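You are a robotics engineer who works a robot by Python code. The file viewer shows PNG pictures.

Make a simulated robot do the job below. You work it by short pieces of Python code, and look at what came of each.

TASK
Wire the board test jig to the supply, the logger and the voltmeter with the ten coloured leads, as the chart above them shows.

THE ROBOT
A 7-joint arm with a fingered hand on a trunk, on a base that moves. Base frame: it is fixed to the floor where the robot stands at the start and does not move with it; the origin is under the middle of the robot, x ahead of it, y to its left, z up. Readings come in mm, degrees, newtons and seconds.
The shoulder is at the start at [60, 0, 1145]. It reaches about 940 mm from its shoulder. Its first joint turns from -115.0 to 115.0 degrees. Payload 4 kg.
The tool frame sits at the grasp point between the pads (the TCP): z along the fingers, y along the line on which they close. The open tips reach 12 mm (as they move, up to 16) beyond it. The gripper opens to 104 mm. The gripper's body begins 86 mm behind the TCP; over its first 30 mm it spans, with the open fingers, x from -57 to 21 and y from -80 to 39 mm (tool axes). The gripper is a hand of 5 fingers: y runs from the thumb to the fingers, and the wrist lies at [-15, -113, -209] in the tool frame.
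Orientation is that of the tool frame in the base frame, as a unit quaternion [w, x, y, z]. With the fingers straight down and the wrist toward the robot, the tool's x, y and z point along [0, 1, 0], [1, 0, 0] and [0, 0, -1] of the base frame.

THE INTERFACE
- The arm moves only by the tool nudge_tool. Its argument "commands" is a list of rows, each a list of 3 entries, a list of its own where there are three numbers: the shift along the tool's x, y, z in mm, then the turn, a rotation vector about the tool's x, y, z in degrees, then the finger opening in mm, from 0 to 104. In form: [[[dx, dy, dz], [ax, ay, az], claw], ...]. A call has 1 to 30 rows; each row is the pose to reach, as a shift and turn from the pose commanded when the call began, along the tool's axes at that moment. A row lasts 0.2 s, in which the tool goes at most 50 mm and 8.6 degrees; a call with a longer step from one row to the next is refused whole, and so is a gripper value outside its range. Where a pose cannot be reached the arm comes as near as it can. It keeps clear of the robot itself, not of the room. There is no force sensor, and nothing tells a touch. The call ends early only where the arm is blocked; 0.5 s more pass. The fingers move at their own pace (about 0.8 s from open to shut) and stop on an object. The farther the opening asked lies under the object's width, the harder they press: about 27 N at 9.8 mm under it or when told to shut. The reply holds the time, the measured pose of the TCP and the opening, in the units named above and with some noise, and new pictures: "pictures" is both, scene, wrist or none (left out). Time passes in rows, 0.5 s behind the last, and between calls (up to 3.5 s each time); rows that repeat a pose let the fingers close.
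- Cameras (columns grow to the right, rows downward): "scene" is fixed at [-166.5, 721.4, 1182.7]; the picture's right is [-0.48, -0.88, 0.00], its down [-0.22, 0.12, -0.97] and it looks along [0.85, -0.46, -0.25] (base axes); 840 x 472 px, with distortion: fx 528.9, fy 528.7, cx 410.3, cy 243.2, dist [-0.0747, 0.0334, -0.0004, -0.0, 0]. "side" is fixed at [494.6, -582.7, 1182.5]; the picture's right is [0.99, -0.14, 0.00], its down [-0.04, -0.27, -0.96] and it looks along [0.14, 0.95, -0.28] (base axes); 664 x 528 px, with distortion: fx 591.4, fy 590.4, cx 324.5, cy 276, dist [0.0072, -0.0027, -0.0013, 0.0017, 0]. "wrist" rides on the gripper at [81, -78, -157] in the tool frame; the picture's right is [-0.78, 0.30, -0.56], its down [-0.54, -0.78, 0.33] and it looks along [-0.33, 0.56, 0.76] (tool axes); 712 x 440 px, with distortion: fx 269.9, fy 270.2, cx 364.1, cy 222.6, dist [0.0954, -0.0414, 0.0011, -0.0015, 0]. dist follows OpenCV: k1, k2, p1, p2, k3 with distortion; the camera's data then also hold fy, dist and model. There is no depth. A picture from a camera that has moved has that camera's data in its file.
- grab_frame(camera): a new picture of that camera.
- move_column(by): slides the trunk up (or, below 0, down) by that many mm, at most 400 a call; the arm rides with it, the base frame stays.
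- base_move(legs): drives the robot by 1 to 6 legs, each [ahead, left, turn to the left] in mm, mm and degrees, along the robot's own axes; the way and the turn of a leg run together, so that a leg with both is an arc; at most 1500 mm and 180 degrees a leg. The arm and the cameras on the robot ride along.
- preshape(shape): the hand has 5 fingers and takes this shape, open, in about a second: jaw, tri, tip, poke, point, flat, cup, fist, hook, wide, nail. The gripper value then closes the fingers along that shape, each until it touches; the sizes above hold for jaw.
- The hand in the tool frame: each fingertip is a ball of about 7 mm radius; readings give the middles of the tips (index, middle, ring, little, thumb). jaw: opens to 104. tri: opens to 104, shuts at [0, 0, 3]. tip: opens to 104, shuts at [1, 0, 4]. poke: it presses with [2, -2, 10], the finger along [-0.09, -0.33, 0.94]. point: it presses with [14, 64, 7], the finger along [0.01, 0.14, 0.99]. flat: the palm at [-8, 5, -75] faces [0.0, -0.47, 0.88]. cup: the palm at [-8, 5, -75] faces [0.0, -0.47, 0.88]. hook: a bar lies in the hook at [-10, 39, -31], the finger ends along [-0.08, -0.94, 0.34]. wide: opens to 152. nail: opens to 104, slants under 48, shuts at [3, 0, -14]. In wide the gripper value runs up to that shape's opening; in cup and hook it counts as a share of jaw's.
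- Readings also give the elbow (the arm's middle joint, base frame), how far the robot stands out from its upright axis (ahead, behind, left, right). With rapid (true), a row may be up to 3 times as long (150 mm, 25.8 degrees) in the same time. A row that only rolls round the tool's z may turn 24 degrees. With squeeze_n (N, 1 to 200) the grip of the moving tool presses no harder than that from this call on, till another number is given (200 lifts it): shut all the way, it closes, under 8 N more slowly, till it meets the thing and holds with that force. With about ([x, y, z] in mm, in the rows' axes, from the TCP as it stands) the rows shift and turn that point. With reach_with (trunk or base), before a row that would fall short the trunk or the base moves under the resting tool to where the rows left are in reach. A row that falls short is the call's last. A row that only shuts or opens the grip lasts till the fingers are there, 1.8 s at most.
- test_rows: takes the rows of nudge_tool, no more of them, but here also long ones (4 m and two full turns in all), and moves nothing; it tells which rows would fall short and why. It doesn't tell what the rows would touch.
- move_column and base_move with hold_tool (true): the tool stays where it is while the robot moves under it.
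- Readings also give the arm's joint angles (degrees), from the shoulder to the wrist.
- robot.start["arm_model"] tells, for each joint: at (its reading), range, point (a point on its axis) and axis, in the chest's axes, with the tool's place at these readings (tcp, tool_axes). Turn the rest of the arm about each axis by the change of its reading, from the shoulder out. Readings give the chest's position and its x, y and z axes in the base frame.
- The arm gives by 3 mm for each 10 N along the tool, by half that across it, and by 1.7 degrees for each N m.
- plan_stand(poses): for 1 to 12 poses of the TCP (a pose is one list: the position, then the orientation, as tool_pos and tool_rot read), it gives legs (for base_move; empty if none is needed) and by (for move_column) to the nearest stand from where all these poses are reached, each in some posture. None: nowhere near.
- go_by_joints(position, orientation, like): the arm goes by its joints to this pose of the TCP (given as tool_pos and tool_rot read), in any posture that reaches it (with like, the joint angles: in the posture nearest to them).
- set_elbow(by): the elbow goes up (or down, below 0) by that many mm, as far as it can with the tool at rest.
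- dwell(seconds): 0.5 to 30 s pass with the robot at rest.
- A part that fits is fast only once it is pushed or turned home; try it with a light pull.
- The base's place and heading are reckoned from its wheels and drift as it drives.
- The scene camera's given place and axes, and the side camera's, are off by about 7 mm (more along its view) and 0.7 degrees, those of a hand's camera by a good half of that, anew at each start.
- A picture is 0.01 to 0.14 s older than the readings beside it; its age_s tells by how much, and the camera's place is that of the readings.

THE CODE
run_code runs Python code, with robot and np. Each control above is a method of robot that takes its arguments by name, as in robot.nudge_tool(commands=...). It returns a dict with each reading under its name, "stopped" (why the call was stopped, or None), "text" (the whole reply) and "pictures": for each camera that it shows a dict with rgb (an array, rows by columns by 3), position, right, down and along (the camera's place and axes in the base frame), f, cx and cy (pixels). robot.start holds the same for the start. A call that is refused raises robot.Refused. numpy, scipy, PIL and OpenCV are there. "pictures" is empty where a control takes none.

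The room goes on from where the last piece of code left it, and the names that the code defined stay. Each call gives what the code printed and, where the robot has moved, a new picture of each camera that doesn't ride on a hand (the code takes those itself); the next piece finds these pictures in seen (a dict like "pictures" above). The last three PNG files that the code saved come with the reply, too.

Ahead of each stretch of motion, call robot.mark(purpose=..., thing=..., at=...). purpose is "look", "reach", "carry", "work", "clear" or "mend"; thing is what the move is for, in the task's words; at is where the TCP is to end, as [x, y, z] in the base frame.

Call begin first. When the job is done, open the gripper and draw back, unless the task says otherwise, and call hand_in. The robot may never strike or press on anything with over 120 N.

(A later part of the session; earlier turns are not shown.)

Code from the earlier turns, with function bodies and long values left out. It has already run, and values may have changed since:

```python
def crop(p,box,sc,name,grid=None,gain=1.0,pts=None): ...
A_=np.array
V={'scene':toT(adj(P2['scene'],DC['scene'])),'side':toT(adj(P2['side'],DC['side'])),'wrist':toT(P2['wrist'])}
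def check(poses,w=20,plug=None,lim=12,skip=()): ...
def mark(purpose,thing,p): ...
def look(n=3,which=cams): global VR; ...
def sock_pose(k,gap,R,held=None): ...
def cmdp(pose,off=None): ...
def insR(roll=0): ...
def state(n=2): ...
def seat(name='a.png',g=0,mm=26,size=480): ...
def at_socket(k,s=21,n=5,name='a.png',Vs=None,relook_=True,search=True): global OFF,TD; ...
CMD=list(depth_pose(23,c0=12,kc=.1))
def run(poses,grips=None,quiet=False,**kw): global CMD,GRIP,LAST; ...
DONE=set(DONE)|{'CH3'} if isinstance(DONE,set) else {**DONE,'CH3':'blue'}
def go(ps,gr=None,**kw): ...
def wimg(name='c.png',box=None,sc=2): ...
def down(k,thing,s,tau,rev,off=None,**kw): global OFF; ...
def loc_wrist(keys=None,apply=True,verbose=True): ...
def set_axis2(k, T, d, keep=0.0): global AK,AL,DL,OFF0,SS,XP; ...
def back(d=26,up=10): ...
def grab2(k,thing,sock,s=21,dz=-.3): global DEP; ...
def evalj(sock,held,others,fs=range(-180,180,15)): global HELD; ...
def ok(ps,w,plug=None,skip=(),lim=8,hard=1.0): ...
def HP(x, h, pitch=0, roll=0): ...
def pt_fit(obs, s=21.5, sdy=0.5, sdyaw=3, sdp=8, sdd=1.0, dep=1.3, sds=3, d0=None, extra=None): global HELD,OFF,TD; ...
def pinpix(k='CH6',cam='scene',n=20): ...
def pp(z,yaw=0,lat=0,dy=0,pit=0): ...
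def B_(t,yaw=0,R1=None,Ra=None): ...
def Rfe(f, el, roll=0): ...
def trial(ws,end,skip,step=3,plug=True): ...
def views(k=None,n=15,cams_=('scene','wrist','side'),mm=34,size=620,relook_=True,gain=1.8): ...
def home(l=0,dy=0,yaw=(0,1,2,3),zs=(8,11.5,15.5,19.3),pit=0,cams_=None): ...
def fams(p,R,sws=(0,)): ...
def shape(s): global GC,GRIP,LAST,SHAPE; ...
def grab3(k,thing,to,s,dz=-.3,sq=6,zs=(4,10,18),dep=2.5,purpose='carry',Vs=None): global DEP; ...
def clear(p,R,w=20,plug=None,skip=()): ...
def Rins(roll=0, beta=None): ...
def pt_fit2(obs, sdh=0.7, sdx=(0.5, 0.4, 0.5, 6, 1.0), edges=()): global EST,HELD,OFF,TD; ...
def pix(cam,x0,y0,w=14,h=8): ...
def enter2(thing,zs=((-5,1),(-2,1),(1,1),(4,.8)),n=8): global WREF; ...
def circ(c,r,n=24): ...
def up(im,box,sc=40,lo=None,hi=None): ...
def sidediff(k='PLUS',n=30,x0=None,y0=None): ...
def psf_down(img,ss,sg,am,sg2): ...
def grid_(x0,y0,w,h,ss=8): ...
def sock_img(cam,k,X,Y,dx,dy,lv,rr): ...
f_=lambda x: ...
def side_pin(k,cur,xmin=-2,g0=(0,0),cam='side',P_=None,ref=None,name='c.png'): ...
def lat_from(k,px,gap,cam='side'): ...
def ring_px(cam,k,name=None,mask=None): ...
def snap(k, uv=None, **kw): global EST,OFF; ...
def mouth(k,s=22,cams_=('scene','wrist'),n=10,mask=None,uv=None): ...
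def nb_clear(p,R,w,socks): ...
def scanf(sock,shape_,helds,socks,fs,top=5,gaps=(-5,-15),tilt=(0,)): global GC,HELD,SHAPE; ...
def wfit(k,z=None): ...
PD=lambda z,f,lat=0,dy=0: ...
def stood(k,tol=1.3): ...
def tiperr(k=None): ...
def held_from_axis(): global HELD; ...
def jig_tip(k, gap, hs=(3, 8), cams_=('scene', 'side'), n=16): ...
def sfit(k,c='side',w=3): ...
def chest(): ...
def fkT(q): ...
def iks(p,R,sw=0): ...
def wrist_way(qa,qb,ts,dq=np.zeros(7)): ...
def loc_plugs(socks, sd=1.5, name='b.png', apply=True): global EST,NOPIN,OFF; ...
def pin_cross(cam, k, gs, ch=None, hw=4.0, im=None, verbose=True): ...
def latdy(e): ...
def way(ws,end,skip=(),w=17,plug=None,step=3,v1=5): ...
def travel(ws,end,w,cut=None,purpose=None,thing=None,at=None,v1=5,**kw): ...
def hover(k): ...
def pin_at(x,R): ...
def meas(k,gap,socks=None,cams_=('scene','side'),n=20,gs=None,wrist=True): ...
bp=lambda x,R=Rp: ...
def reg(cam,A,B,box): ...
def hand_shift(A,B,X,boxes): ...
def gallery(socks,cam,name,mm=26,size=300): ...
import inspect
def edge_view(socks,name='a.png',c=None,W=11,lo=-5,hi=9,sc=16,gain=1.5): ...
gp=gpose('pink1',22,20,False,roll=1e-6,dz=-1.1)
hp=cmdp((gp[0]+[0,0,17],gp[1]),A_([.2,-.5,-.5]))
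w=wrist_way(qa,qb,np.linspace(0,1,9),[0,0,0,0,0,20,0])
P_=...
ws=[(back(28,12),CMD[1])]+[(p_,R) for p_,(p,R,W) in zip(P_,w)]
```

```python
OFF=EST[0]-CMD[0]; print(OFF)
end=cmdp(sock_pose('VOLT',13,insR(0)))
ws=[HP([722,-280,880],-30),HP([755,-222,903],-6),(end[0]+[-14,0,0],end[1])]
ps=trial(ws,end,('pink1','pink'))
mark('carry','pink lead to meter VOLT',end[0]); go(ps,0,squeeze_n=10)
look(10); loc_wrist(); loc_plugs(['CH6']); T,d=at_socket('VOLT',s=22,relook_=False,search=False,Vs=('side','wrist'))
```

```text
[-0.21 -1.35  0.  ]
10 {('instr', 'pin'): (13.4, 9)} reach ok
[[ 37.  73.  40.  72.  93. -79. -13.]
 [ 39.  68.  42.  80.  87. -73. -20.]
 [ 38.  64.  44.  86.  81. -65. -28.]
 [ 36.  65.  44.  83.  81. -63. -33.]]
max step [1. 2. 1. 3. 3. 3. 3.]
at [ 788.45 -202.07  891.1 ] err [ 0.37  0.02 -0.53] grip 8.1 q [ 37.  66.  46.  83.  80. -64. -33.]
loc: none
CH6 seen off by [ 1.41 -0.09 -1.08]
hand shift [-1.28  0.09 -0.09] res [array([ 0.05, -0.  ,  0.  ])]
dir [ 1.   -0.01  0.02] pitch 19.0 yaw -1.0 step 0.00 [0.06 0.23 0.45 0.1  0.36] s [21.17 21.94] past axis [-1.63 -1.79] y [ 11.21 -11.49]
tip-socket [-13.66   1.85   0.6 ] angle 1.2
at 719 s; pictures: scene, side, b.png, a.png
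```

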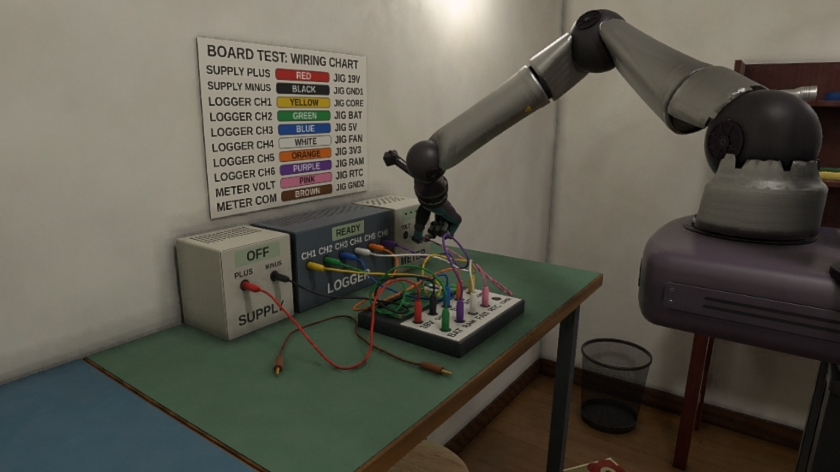

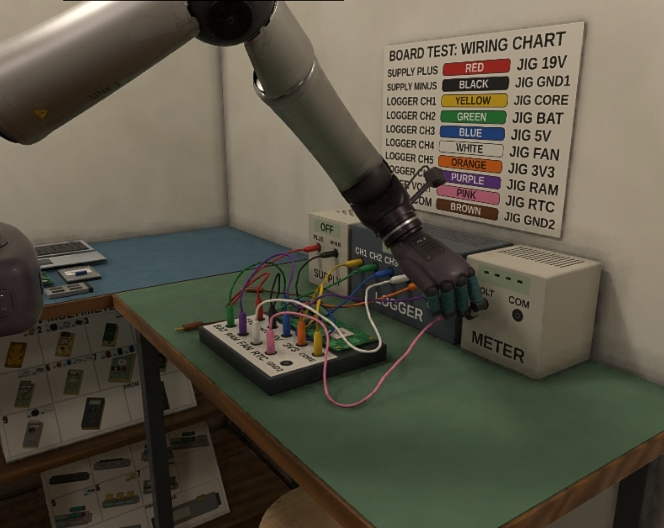

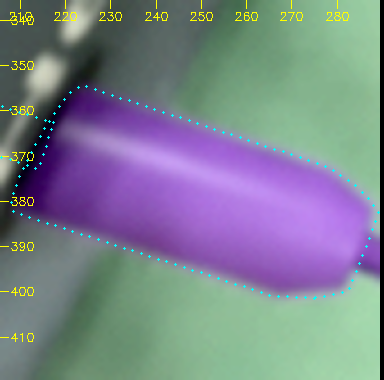

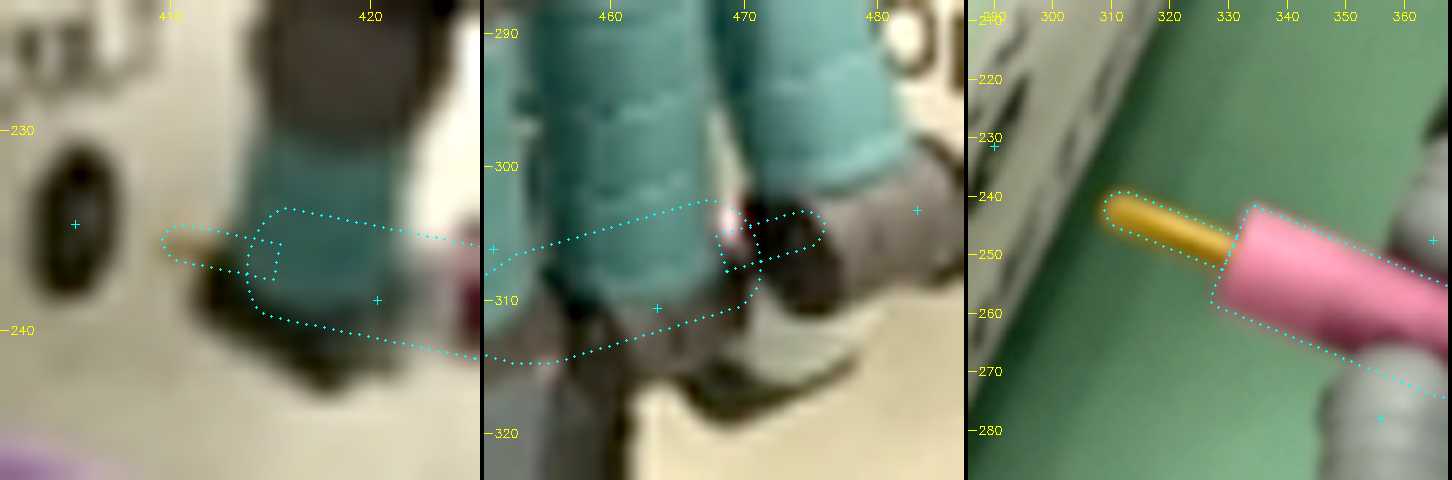

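```python
look(25); loc_wrist(); loc_plugs(['CH6','CH5'])
try: print(ring_px('wrist','VOLT'),ring_px('wrist','COM'),ring_px('scene','VOLT'))
except Exception as e: print(e)
views('VOLT',relook_=False,cams_=('scene','wrist'),mm=45)
pix('scene',400,231,14,9)
```

```text
loc: none
CH6 seen off by [ 1.42 -0.09 -1.06]
CH5 seen off by [0. 0. 0.]
hand shift [-0.65  0.06 -0.19] res [array([ 0.68, -0.03,  0.05]), array([-0.66,  0.02, -0.04])]
wrist VOLT ring off px [-0.98  0.08] rms 2.1 contrast 37
wrist COM ring off px [-0.63 -0.75] rms 3.3 contrast 44
scene VOLT ring off px [-0.04 -0.01] rms 2.6 contrast 44
[289.99 231.91] [323.19 168.71] [405.22 234.71]
scene [[409.6, 235.5], [415.1, 236.6], [428.4, 239.3], [405.3, 234.7]]
wrist [[308.9, 241.1], [330.2, 249.8], [378.7, 269.8], [291.0, 231.8]]
    [400 401 402 403 404 405 406 407 408 409 410 411 412 413]
231 [13 13 13 12 10  9  8 10 12 13 13 13 12  7] [52 53 55 58 50 29 29 51 65 65 64 64 64 63]
232 [13 13 11 11  7  6  6  8 10 12 12 12 11  6] [52 52 54 54 30 12 10 28 62 63 63 62 62 60]
233 [12 13 11  9  5  4  5  7  9 12 13 13 11  6] [51 52 53 38 15 11 13 21 54 60 59 59 60 56]
234 [12 12 10  8  5  3  4  6  9 12 14 15 11  5] [51 51 53 33 12 15 21 21 50 57 56 59 60 48]
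235 [12 12 10  8  5  4  4  6 10 14 17 17 12  5] [50 49 50 31 11 13 19 21 51 55 52 54 54 33]
236 [12 12 11  7  5  3  4  7 10 14 17 17 11  3] [50 46 48 30 12 15 13 23 53 51 40 36 28 20]
237 [12 12 11  8  5  5  5  8 11 14 15 14  9  2] [50 49 50 32 11 10 13 38 56 53 50 41 15 12]
238 [13 12 11  9  8  8  8 10 12 12 12 10  7  3] [52 51 51 41 21 15 27 54 56 54 54 34 11  9]
239 [13 12 12 11 10 10 11 11 12 12 12 10  7  5] [52 51 51 51 44 47 54 56 54 55 55 36 15 11]
at 719 s; pictures: a.png, b.png
```

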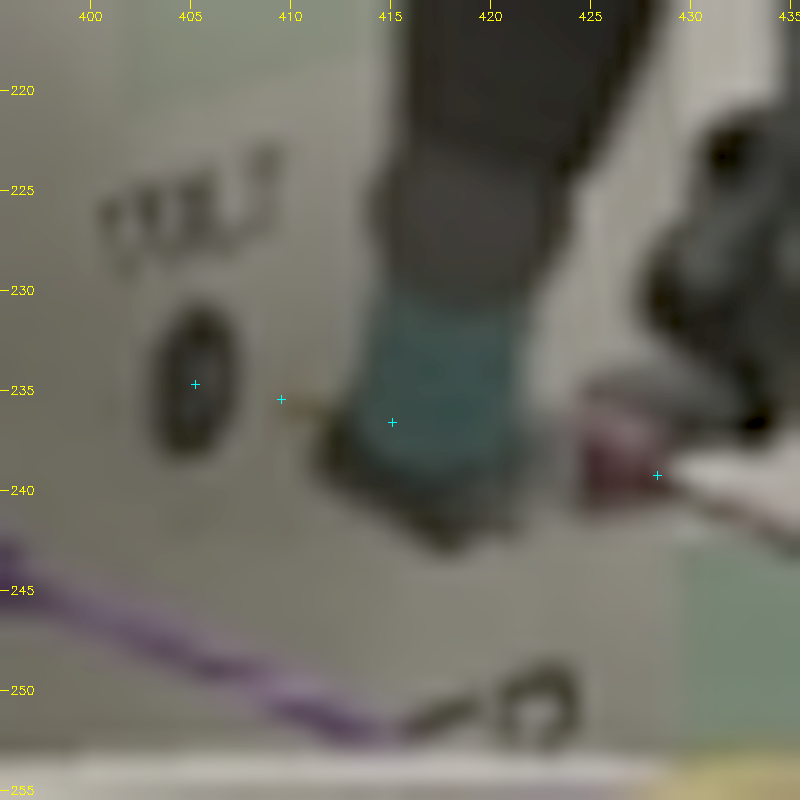

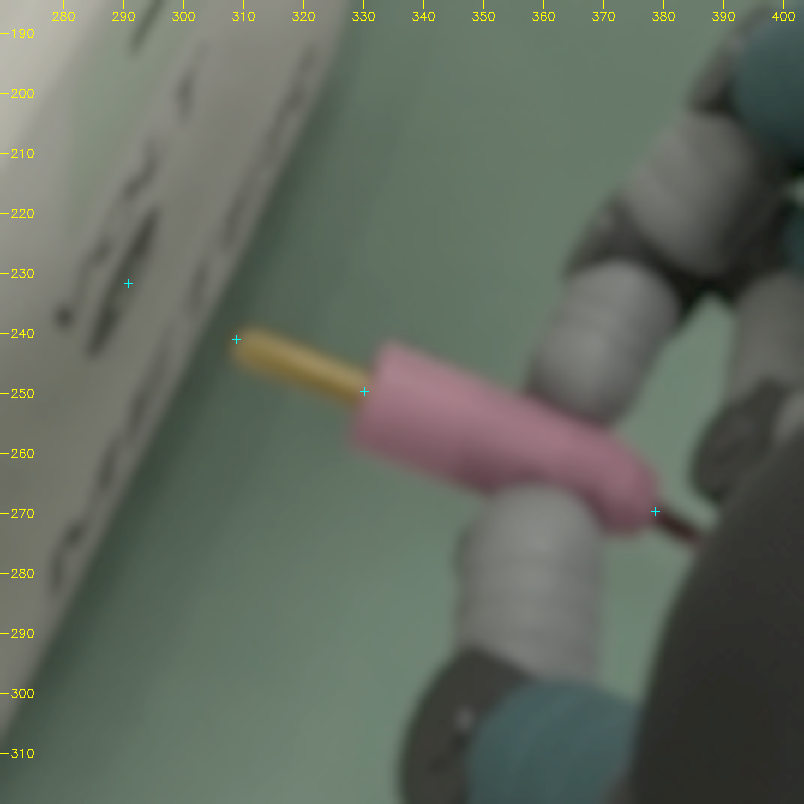

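```python
snap('VOLT'); T,d=at_socket('VOLT',s=22,relook_=False,search=False,Vs=('scene','wrist'))
set_axis2('VOLT',T,d); held_from_axis(); L=DY=0
run([pp(-9),pp(-5),pp(-3)],0,squeeze_n=11)
look(25); loc_wrist(verbose=False); snap('VOLT')
for c in ('wrist','scene'): print(pin_cross(c,'VOLT',3+A_([2.5,4,6,8,10] if c=='wrist' else [2,3,4,5]),hw=3 if c=='wrist' else 4))
T,d=at_socket('VOLT',s=22,relook_=False,search=False,Vs=('scene','wrist')); pix('scene',400,231,14,9)
```

```text
wrist VOLT ring off px [-0.98  0.08] rms 2.1 contrast 37
shift [-0.54 -0.28  0.04]
dir [ 1.   -0.01  0.02] pitch 19.1 yaw -1.0 step 0.00 [0.06 0.18 0.34 0.1  0.34] s [21.16 21.95] past axis [-1.48 -1.63] y [ 11.28 -11.42]
tip-socket [-13.56   1.61   0.7 ] angle 1.3
s 22.4 turn [0.   1.03 0.74] DL [-0.  0. -0.] {}
at [ 798.85 -204.91  891.8 ] err [ 0.43 -0.78  0.26] grip 8.0 q [ 36.  67.  46.  80.  81. -64. -36.]
loc: none
wrist VOLT ring off px [-0.27 -0.98] rms 2.4 contrast 27
shift [-0.41  0.45 -0.26]
wrist across [ 0.   -0.9   0.43] at [np.float64(5.5), np.float64(7.0), np.float64(9.0), np.float64(11.0), np.float64(13.0)] [0.13 0.21 0.36 0.4  0.42]
(array([ 0.  , -0.9 ,  0.43]), array([0.13, 0.21, 0.36, 0.4 , 0.42]))
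scene across [ 0.   -0.28  0.96] at [np.int64(5), np.int64(6), np.int64(7), np.int64(8)] [-0.54 -0.38  0.03 -0.43]
(array([ 0.  , -0.28,  0.96]), array([-0.54, -0.38,  0.03, -0.43]))
dir [0.98 0.08 0.16] pitch 10.1 yaw -5.1 step 0.04 [0.08 0.26 0.52 0.2  0.73] s [21.21 20.35] past axis [-2.42 -2.98] y [13.14 -9.56]
tip-socket [-3.29  1.8   4.45] angle 10.0
    [400 401 402 403 404 405 406 407 408 409 410 411 412 413]
231 [12 11 11 10  9  7  7  7  9  7  2 -3 -6 -7] [47 45 43 45 37 21 19 33 41 42 34 25 26 26]
232 [12 11 11  9  7  5  5  7  8  6  1 -4 -8 -9] [47 45 44 42 22  8  6 16 38 39 33 26 24 25]
233 [ 12  11  10   8   5   5   5   8   8   5   0  -5  -8 -10] [46 46 45 31 11  6  6 11 31 35 29 26 25 24]
234 [ 12  12  10   7   5   5   8  10  10   5  -2  -6  -9 -10] [46 46 46 27  9  8 15 17 30 28 25 24 25 26]
235 [12 11  9  7  4  5 10 13 11  5 -2 -7 -9 -9] [45 46 46 28  8  6 19 25 28 20 22 26 24 25]
236 [ 11  11  10   7   5   6   9  12  10   5  -2  -6  -8 -10] [45 46 47 28  9  8 12 21 26 13 17 24 25 25]
237 [12 12 10  8  5  6  7  9  8  4  0 -4 -5 -7] [44 46 47 29  9  6  9 29 30 13  9 15 23 25]
238 [12 12 11  9  7  7  7  8  7  5  3  1 -1 -3] [47 47 48 38 18 12 22 44 30 13  9 10 12 14]
239 [12 12 11 10  9  9 10  9  9  7  5  3  2  1] [47 47 48 47 40 42 48 50 41 26 17 12 11 10]
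at 720 s; pictures: scene, side, a.png
```

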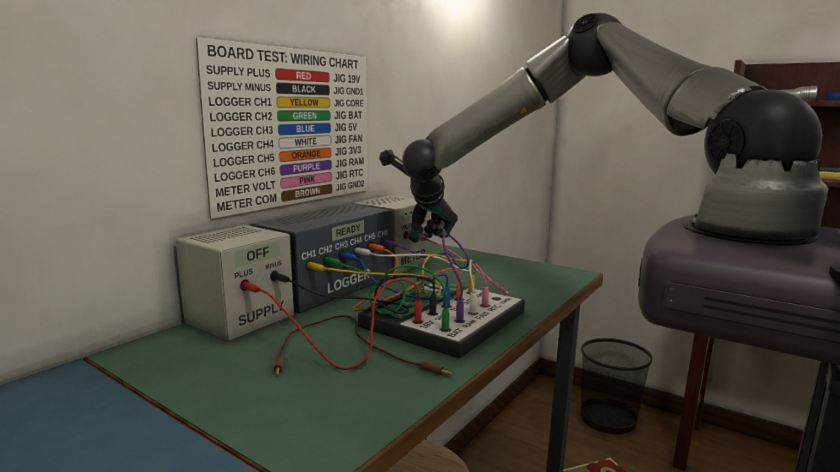

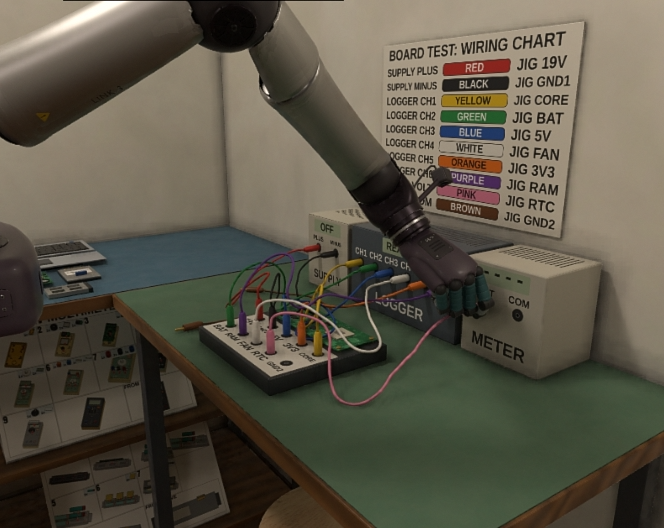

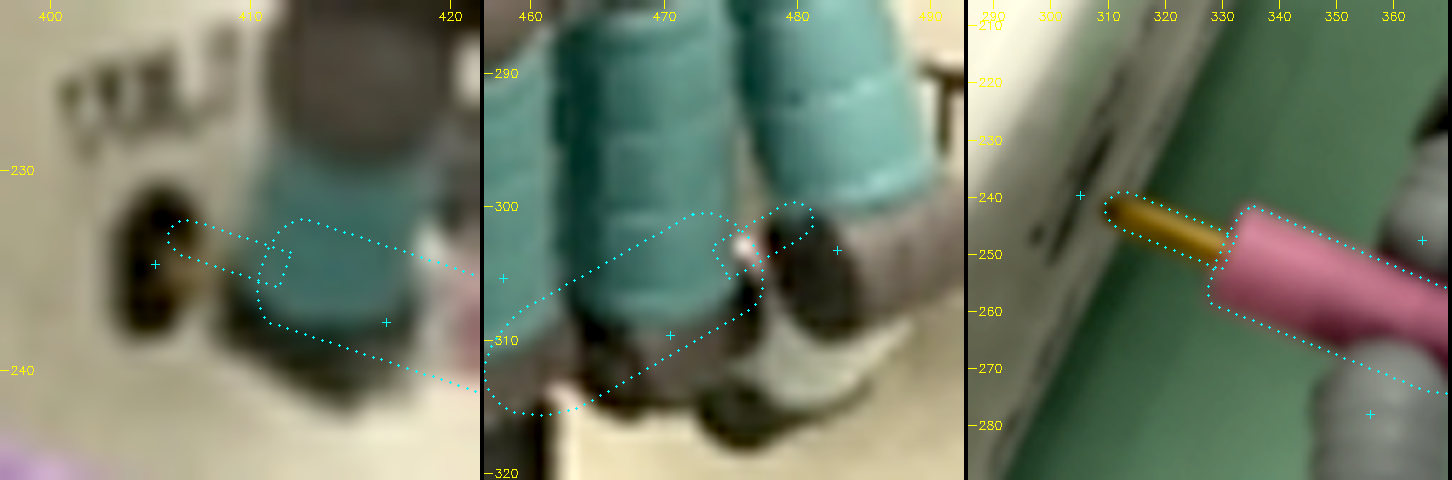

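```python
held_from_axis(); L,DY=-latdy(A_([0,-.25,-.35])); print(L,DY)
mark('work','pink lead into meter VOLT',pp(15,0,L,DY)[0])
run([pp(-1.0,0,L,DY),pp(1,0,L,DY),pp(3.2,0,L,DY),pp(6,0,L,DY)],0,squeeze_n=11); state(10); seat(g=9)
```

```text
-0.3513627205220806 -0.24986727880633675
at [ 806.93 -203.18  891.7 ] err [-0.49  0.71 -0.19] grip 7.7 q [ 35.  68.  46.  78.  81. -64. -38.]
loc: none
  give -0.5 (lat -0.1, y -0.4) tips over panel [30.74 32.33] past axis [-1.57 -2.17] y [ 11.05 -12.35]
at 722 s; pictures: scene, side, a.png
```

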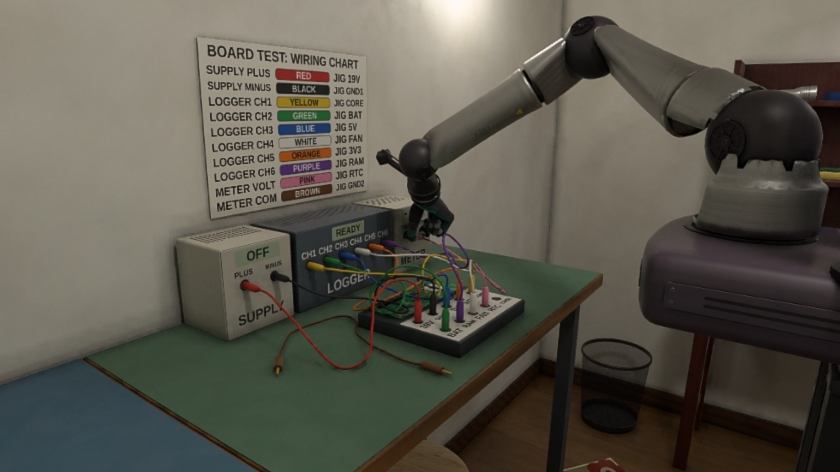

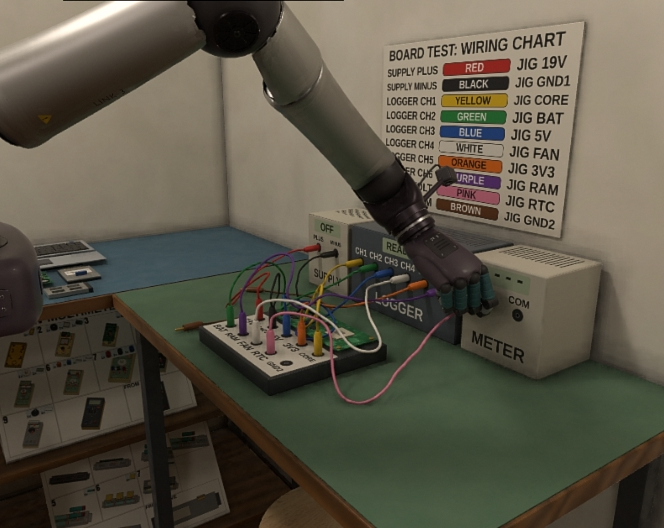

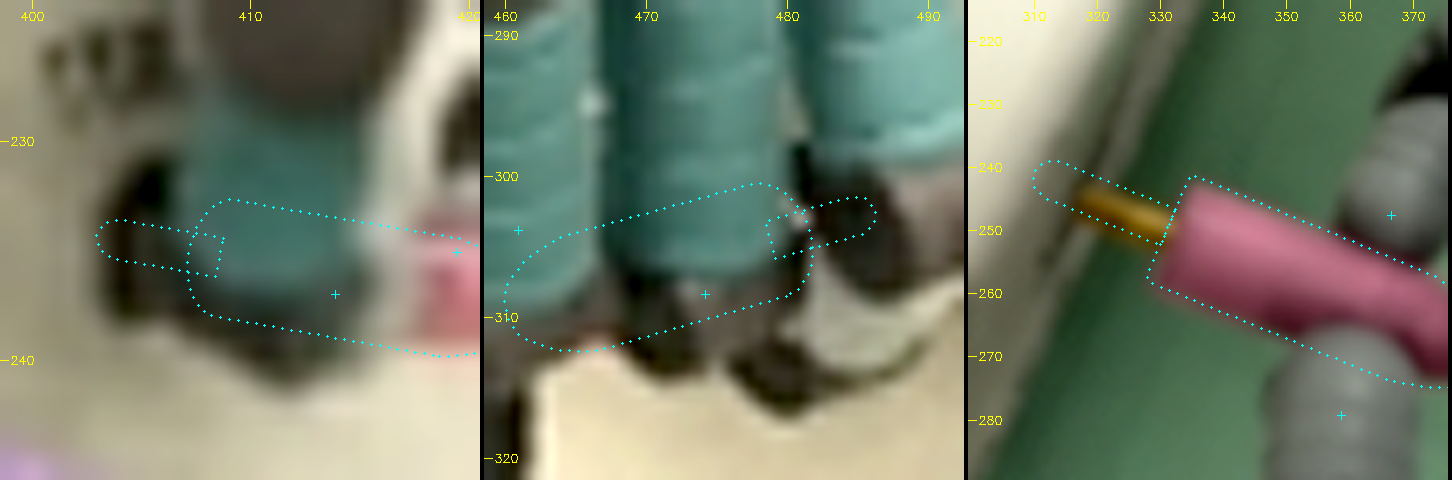

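```python
run([pp(z,y_,L,DY) for z,y_ in zip((9.5,13.5,17.5,21.5),(0,.7,1.4,2))],0,squeeze_n=24); state(15); seat(g=0); print(V['wrist']['position']); edge_view(['VOLT','CH6'],'b.png')
```

```text
at [ 817.94 -203.42  891.9 ] err [-4.98  0.53  0.01] grip 6.2 q [ 33.  69.  45.  73.  82. -66. -38.]
loc: none
  give 4.5 (lat 0.3, y 0.1) tips over panel [19.41 22.21] past axis [-1.45 -2.48] y [  9.68 -10.93]
[ 841.25 -125.48 1067.46]
at 723 s; pictures: scene, side, a.png, b.png
```

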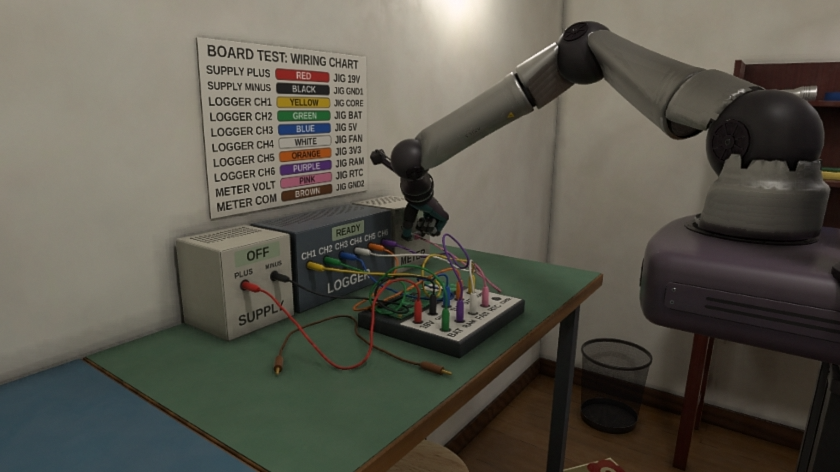

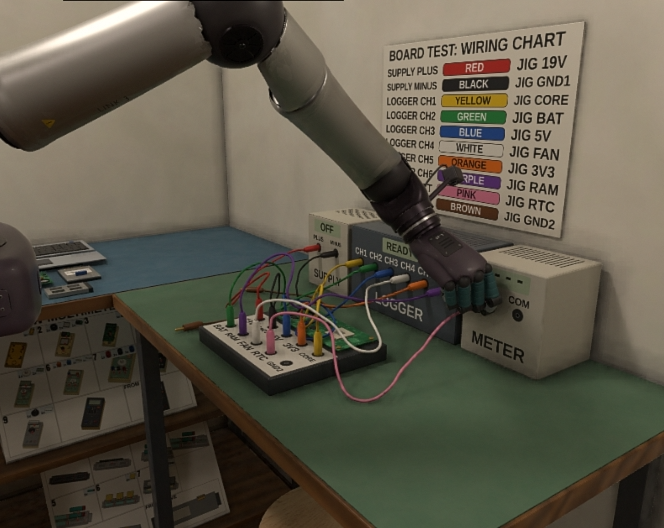

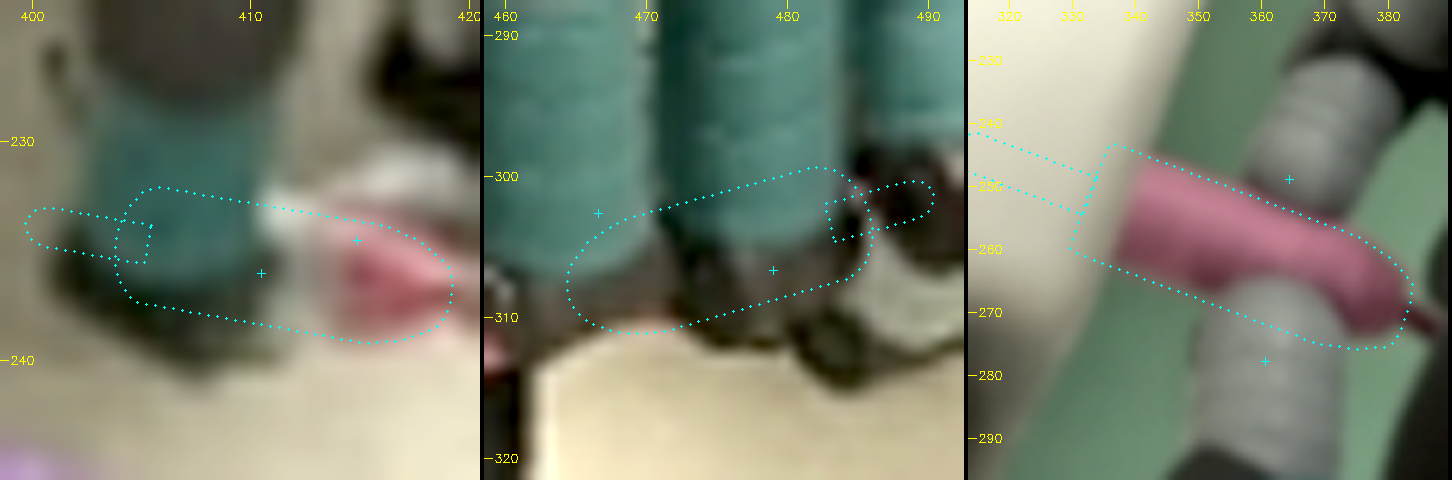

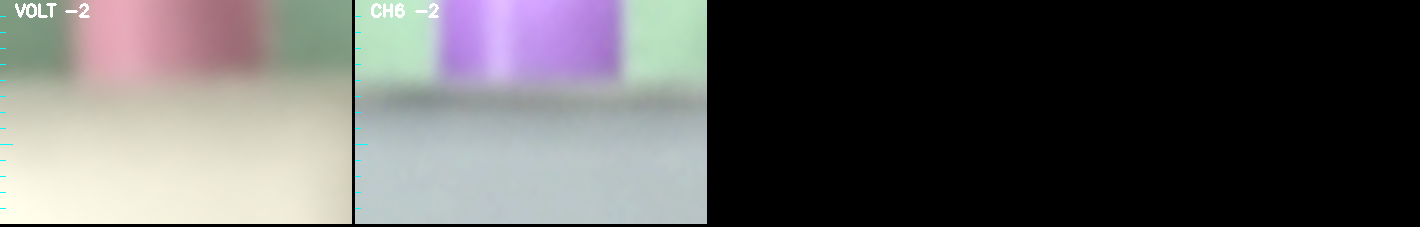

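```python
run([pp(23,2.2,L,DY)],0,squeeze_n=27); state(6)
run([pp(18.5,1.4,L,DY),pp(14.6,.5,L,DY)],0,squeeze_n=22); state(15); seat(g=0); print(V['wrist']['position'])
```

```text
at [ 818.25 -203.24  891.6 ] err [-6.17  0.72 -0.29] grip 6.2 q [ 33.  70.  45.  73.  82. -66. -39.]
loc: none
  give 5.7 (lat 0.6, y -0.0) tips over panel [19.11 21.98] past axis [-1.13 -2.26] y [ 9.54 -9.49]
at [ 815.11 -202.6   891.8 ] err [-0.91  1.3  -0.09] grip 6.2 q [ 34.  68.  45.  75.  82. -65. -38.]
loc: none
  give 0.0 (lat 0.3, y -0.6) tips over panel [21.62 22.11] past axis [-1.4  -2.37] y [  9.05 -10.76]
[ 836.52 -124.22 1067.45]
at 725 s; pictures: scene, side, a.png
```

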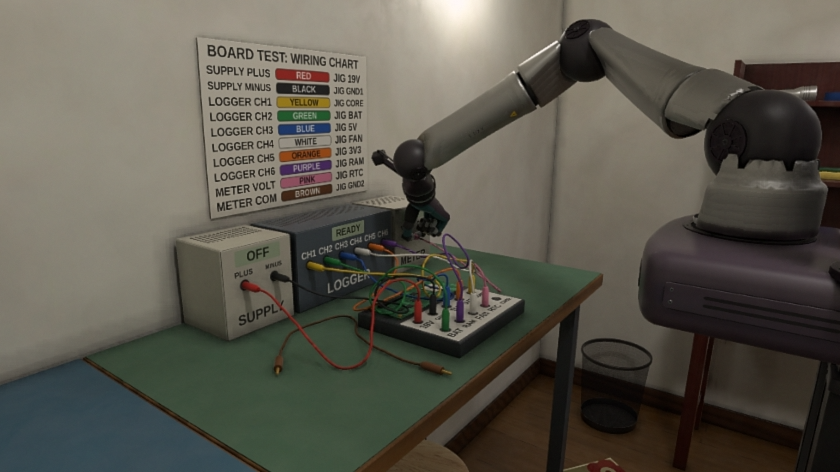

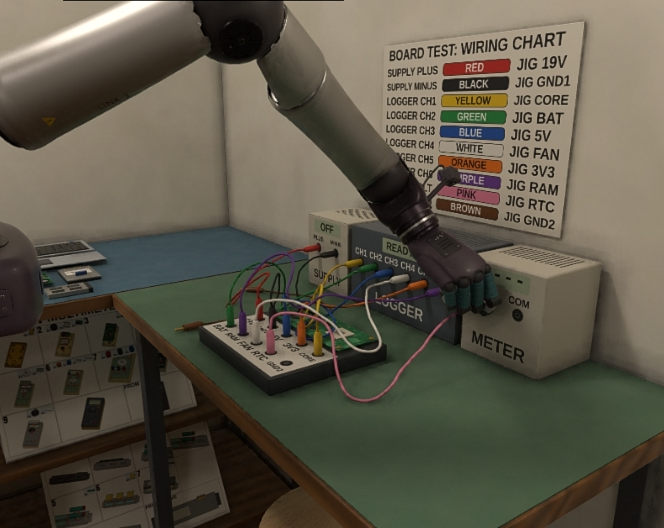

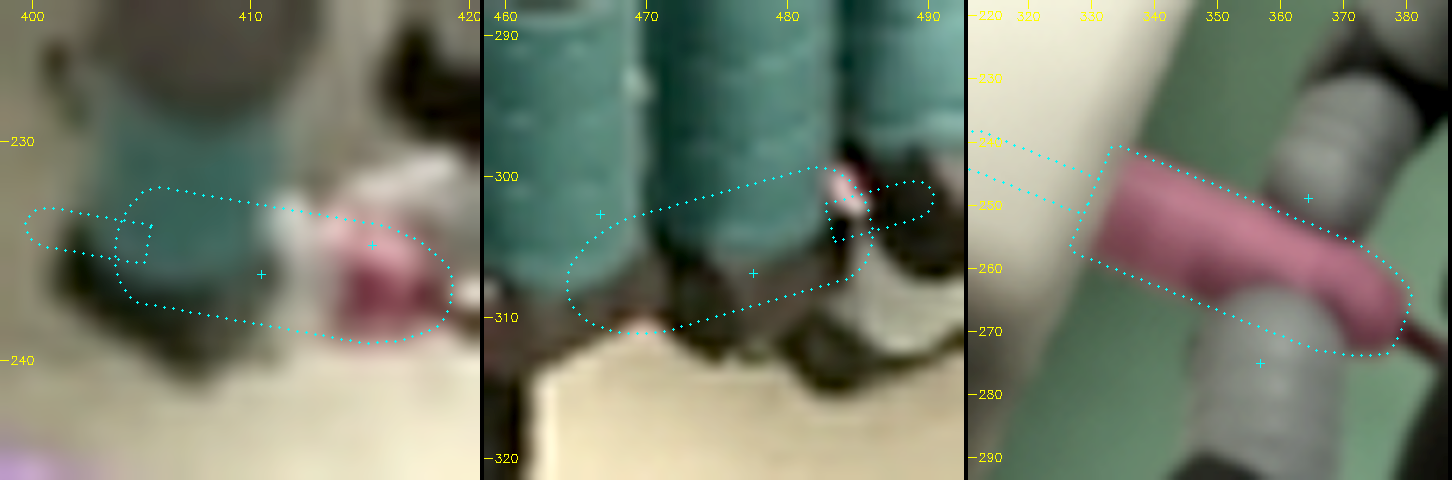

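```python
run([pp(12.4,.2,L,DY)],0,squeeze_n=22); state(25); print(V['wrist']['position']); edge_view(['VOLT','CH6'],'b.png'); seat(g=0)
```

```text
at [ 815.39 -203.85  892.3 ] err [1.57 0.04 0.41] grip 6.1 q [ 34.  68.  45.  75.  82. -64. -38.]
loc: none
  give -3.0 (lat 0.0, y 0.0) tips over panel [20.72 21.27] past axis [-1.7  -2.66] y [  9.64 -10.16]
[ 837.16 -124.73 1067.74]
at 725 s; pictures: scene, side, b.png, a.png
```

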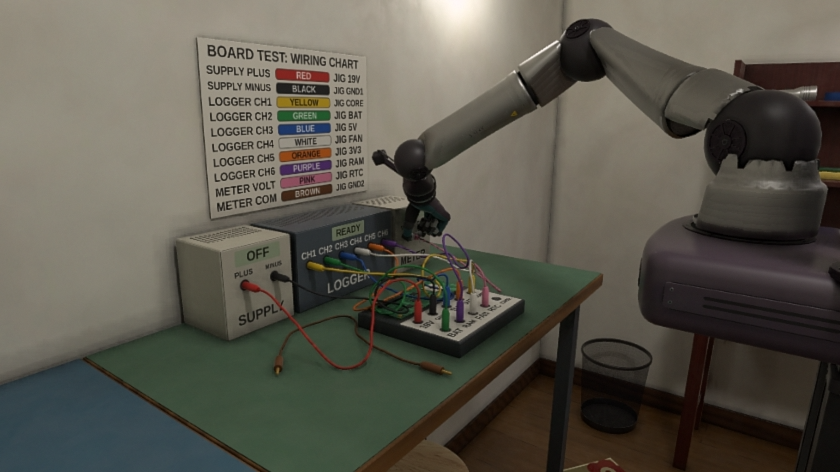

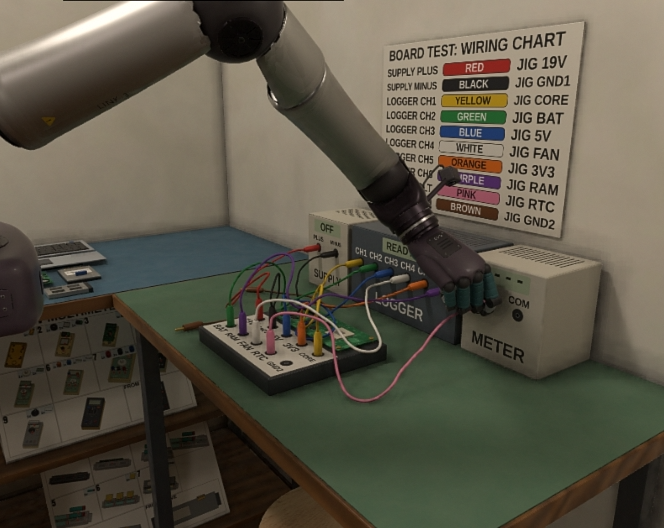

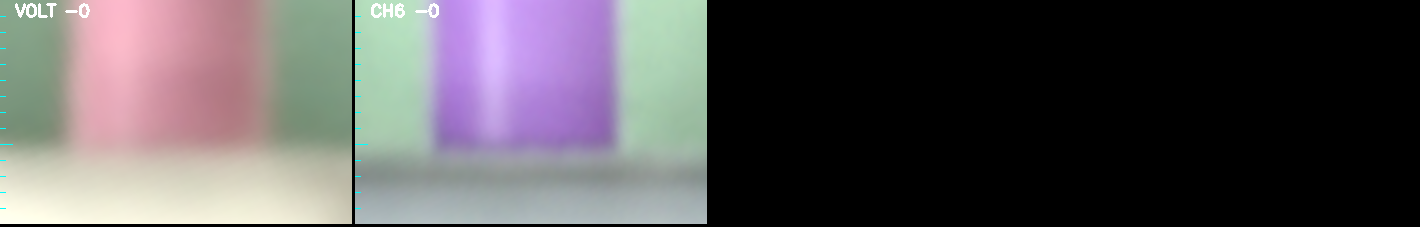

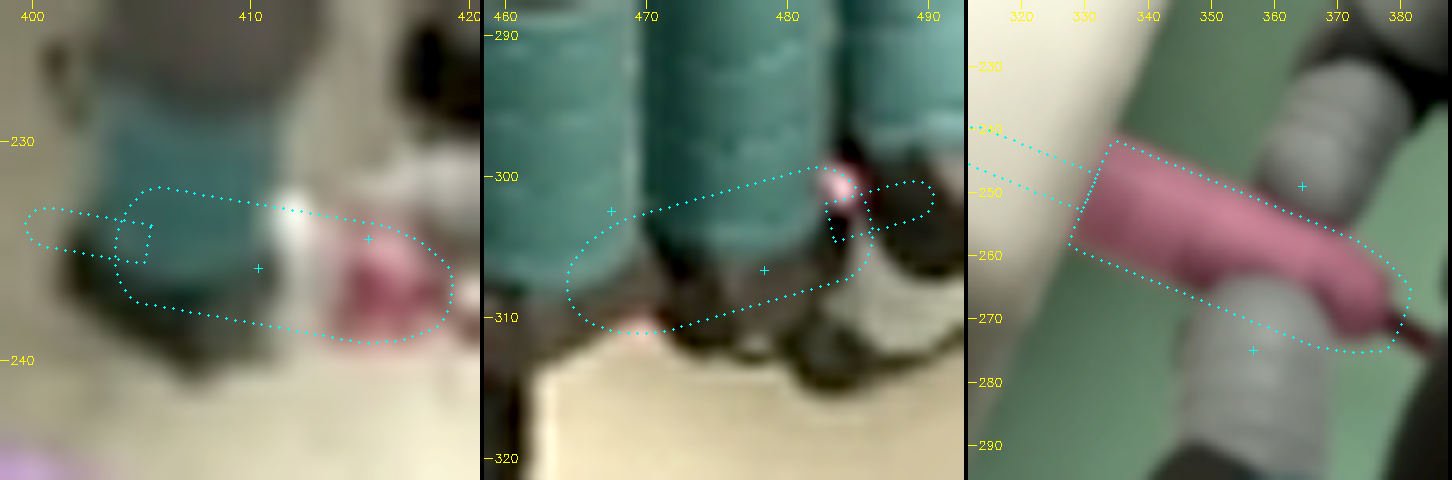

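```python
DONE['VOLT']='pink'; look(30)
crop(np.clip(V['side']['rgb'],0,255).astype('uint8'),(190,230,400,380),6,'a.png',grid=10,gain=1.4)
crop(np.clip(V['scene']['rgb'],0,255).astype('uint8'),(360,215,530,350),8,'b.png',grid=10,gain=1.6)
wimg('c.png')
```

```text
at 725 s; pictures: a.png, b.png, c.png
```

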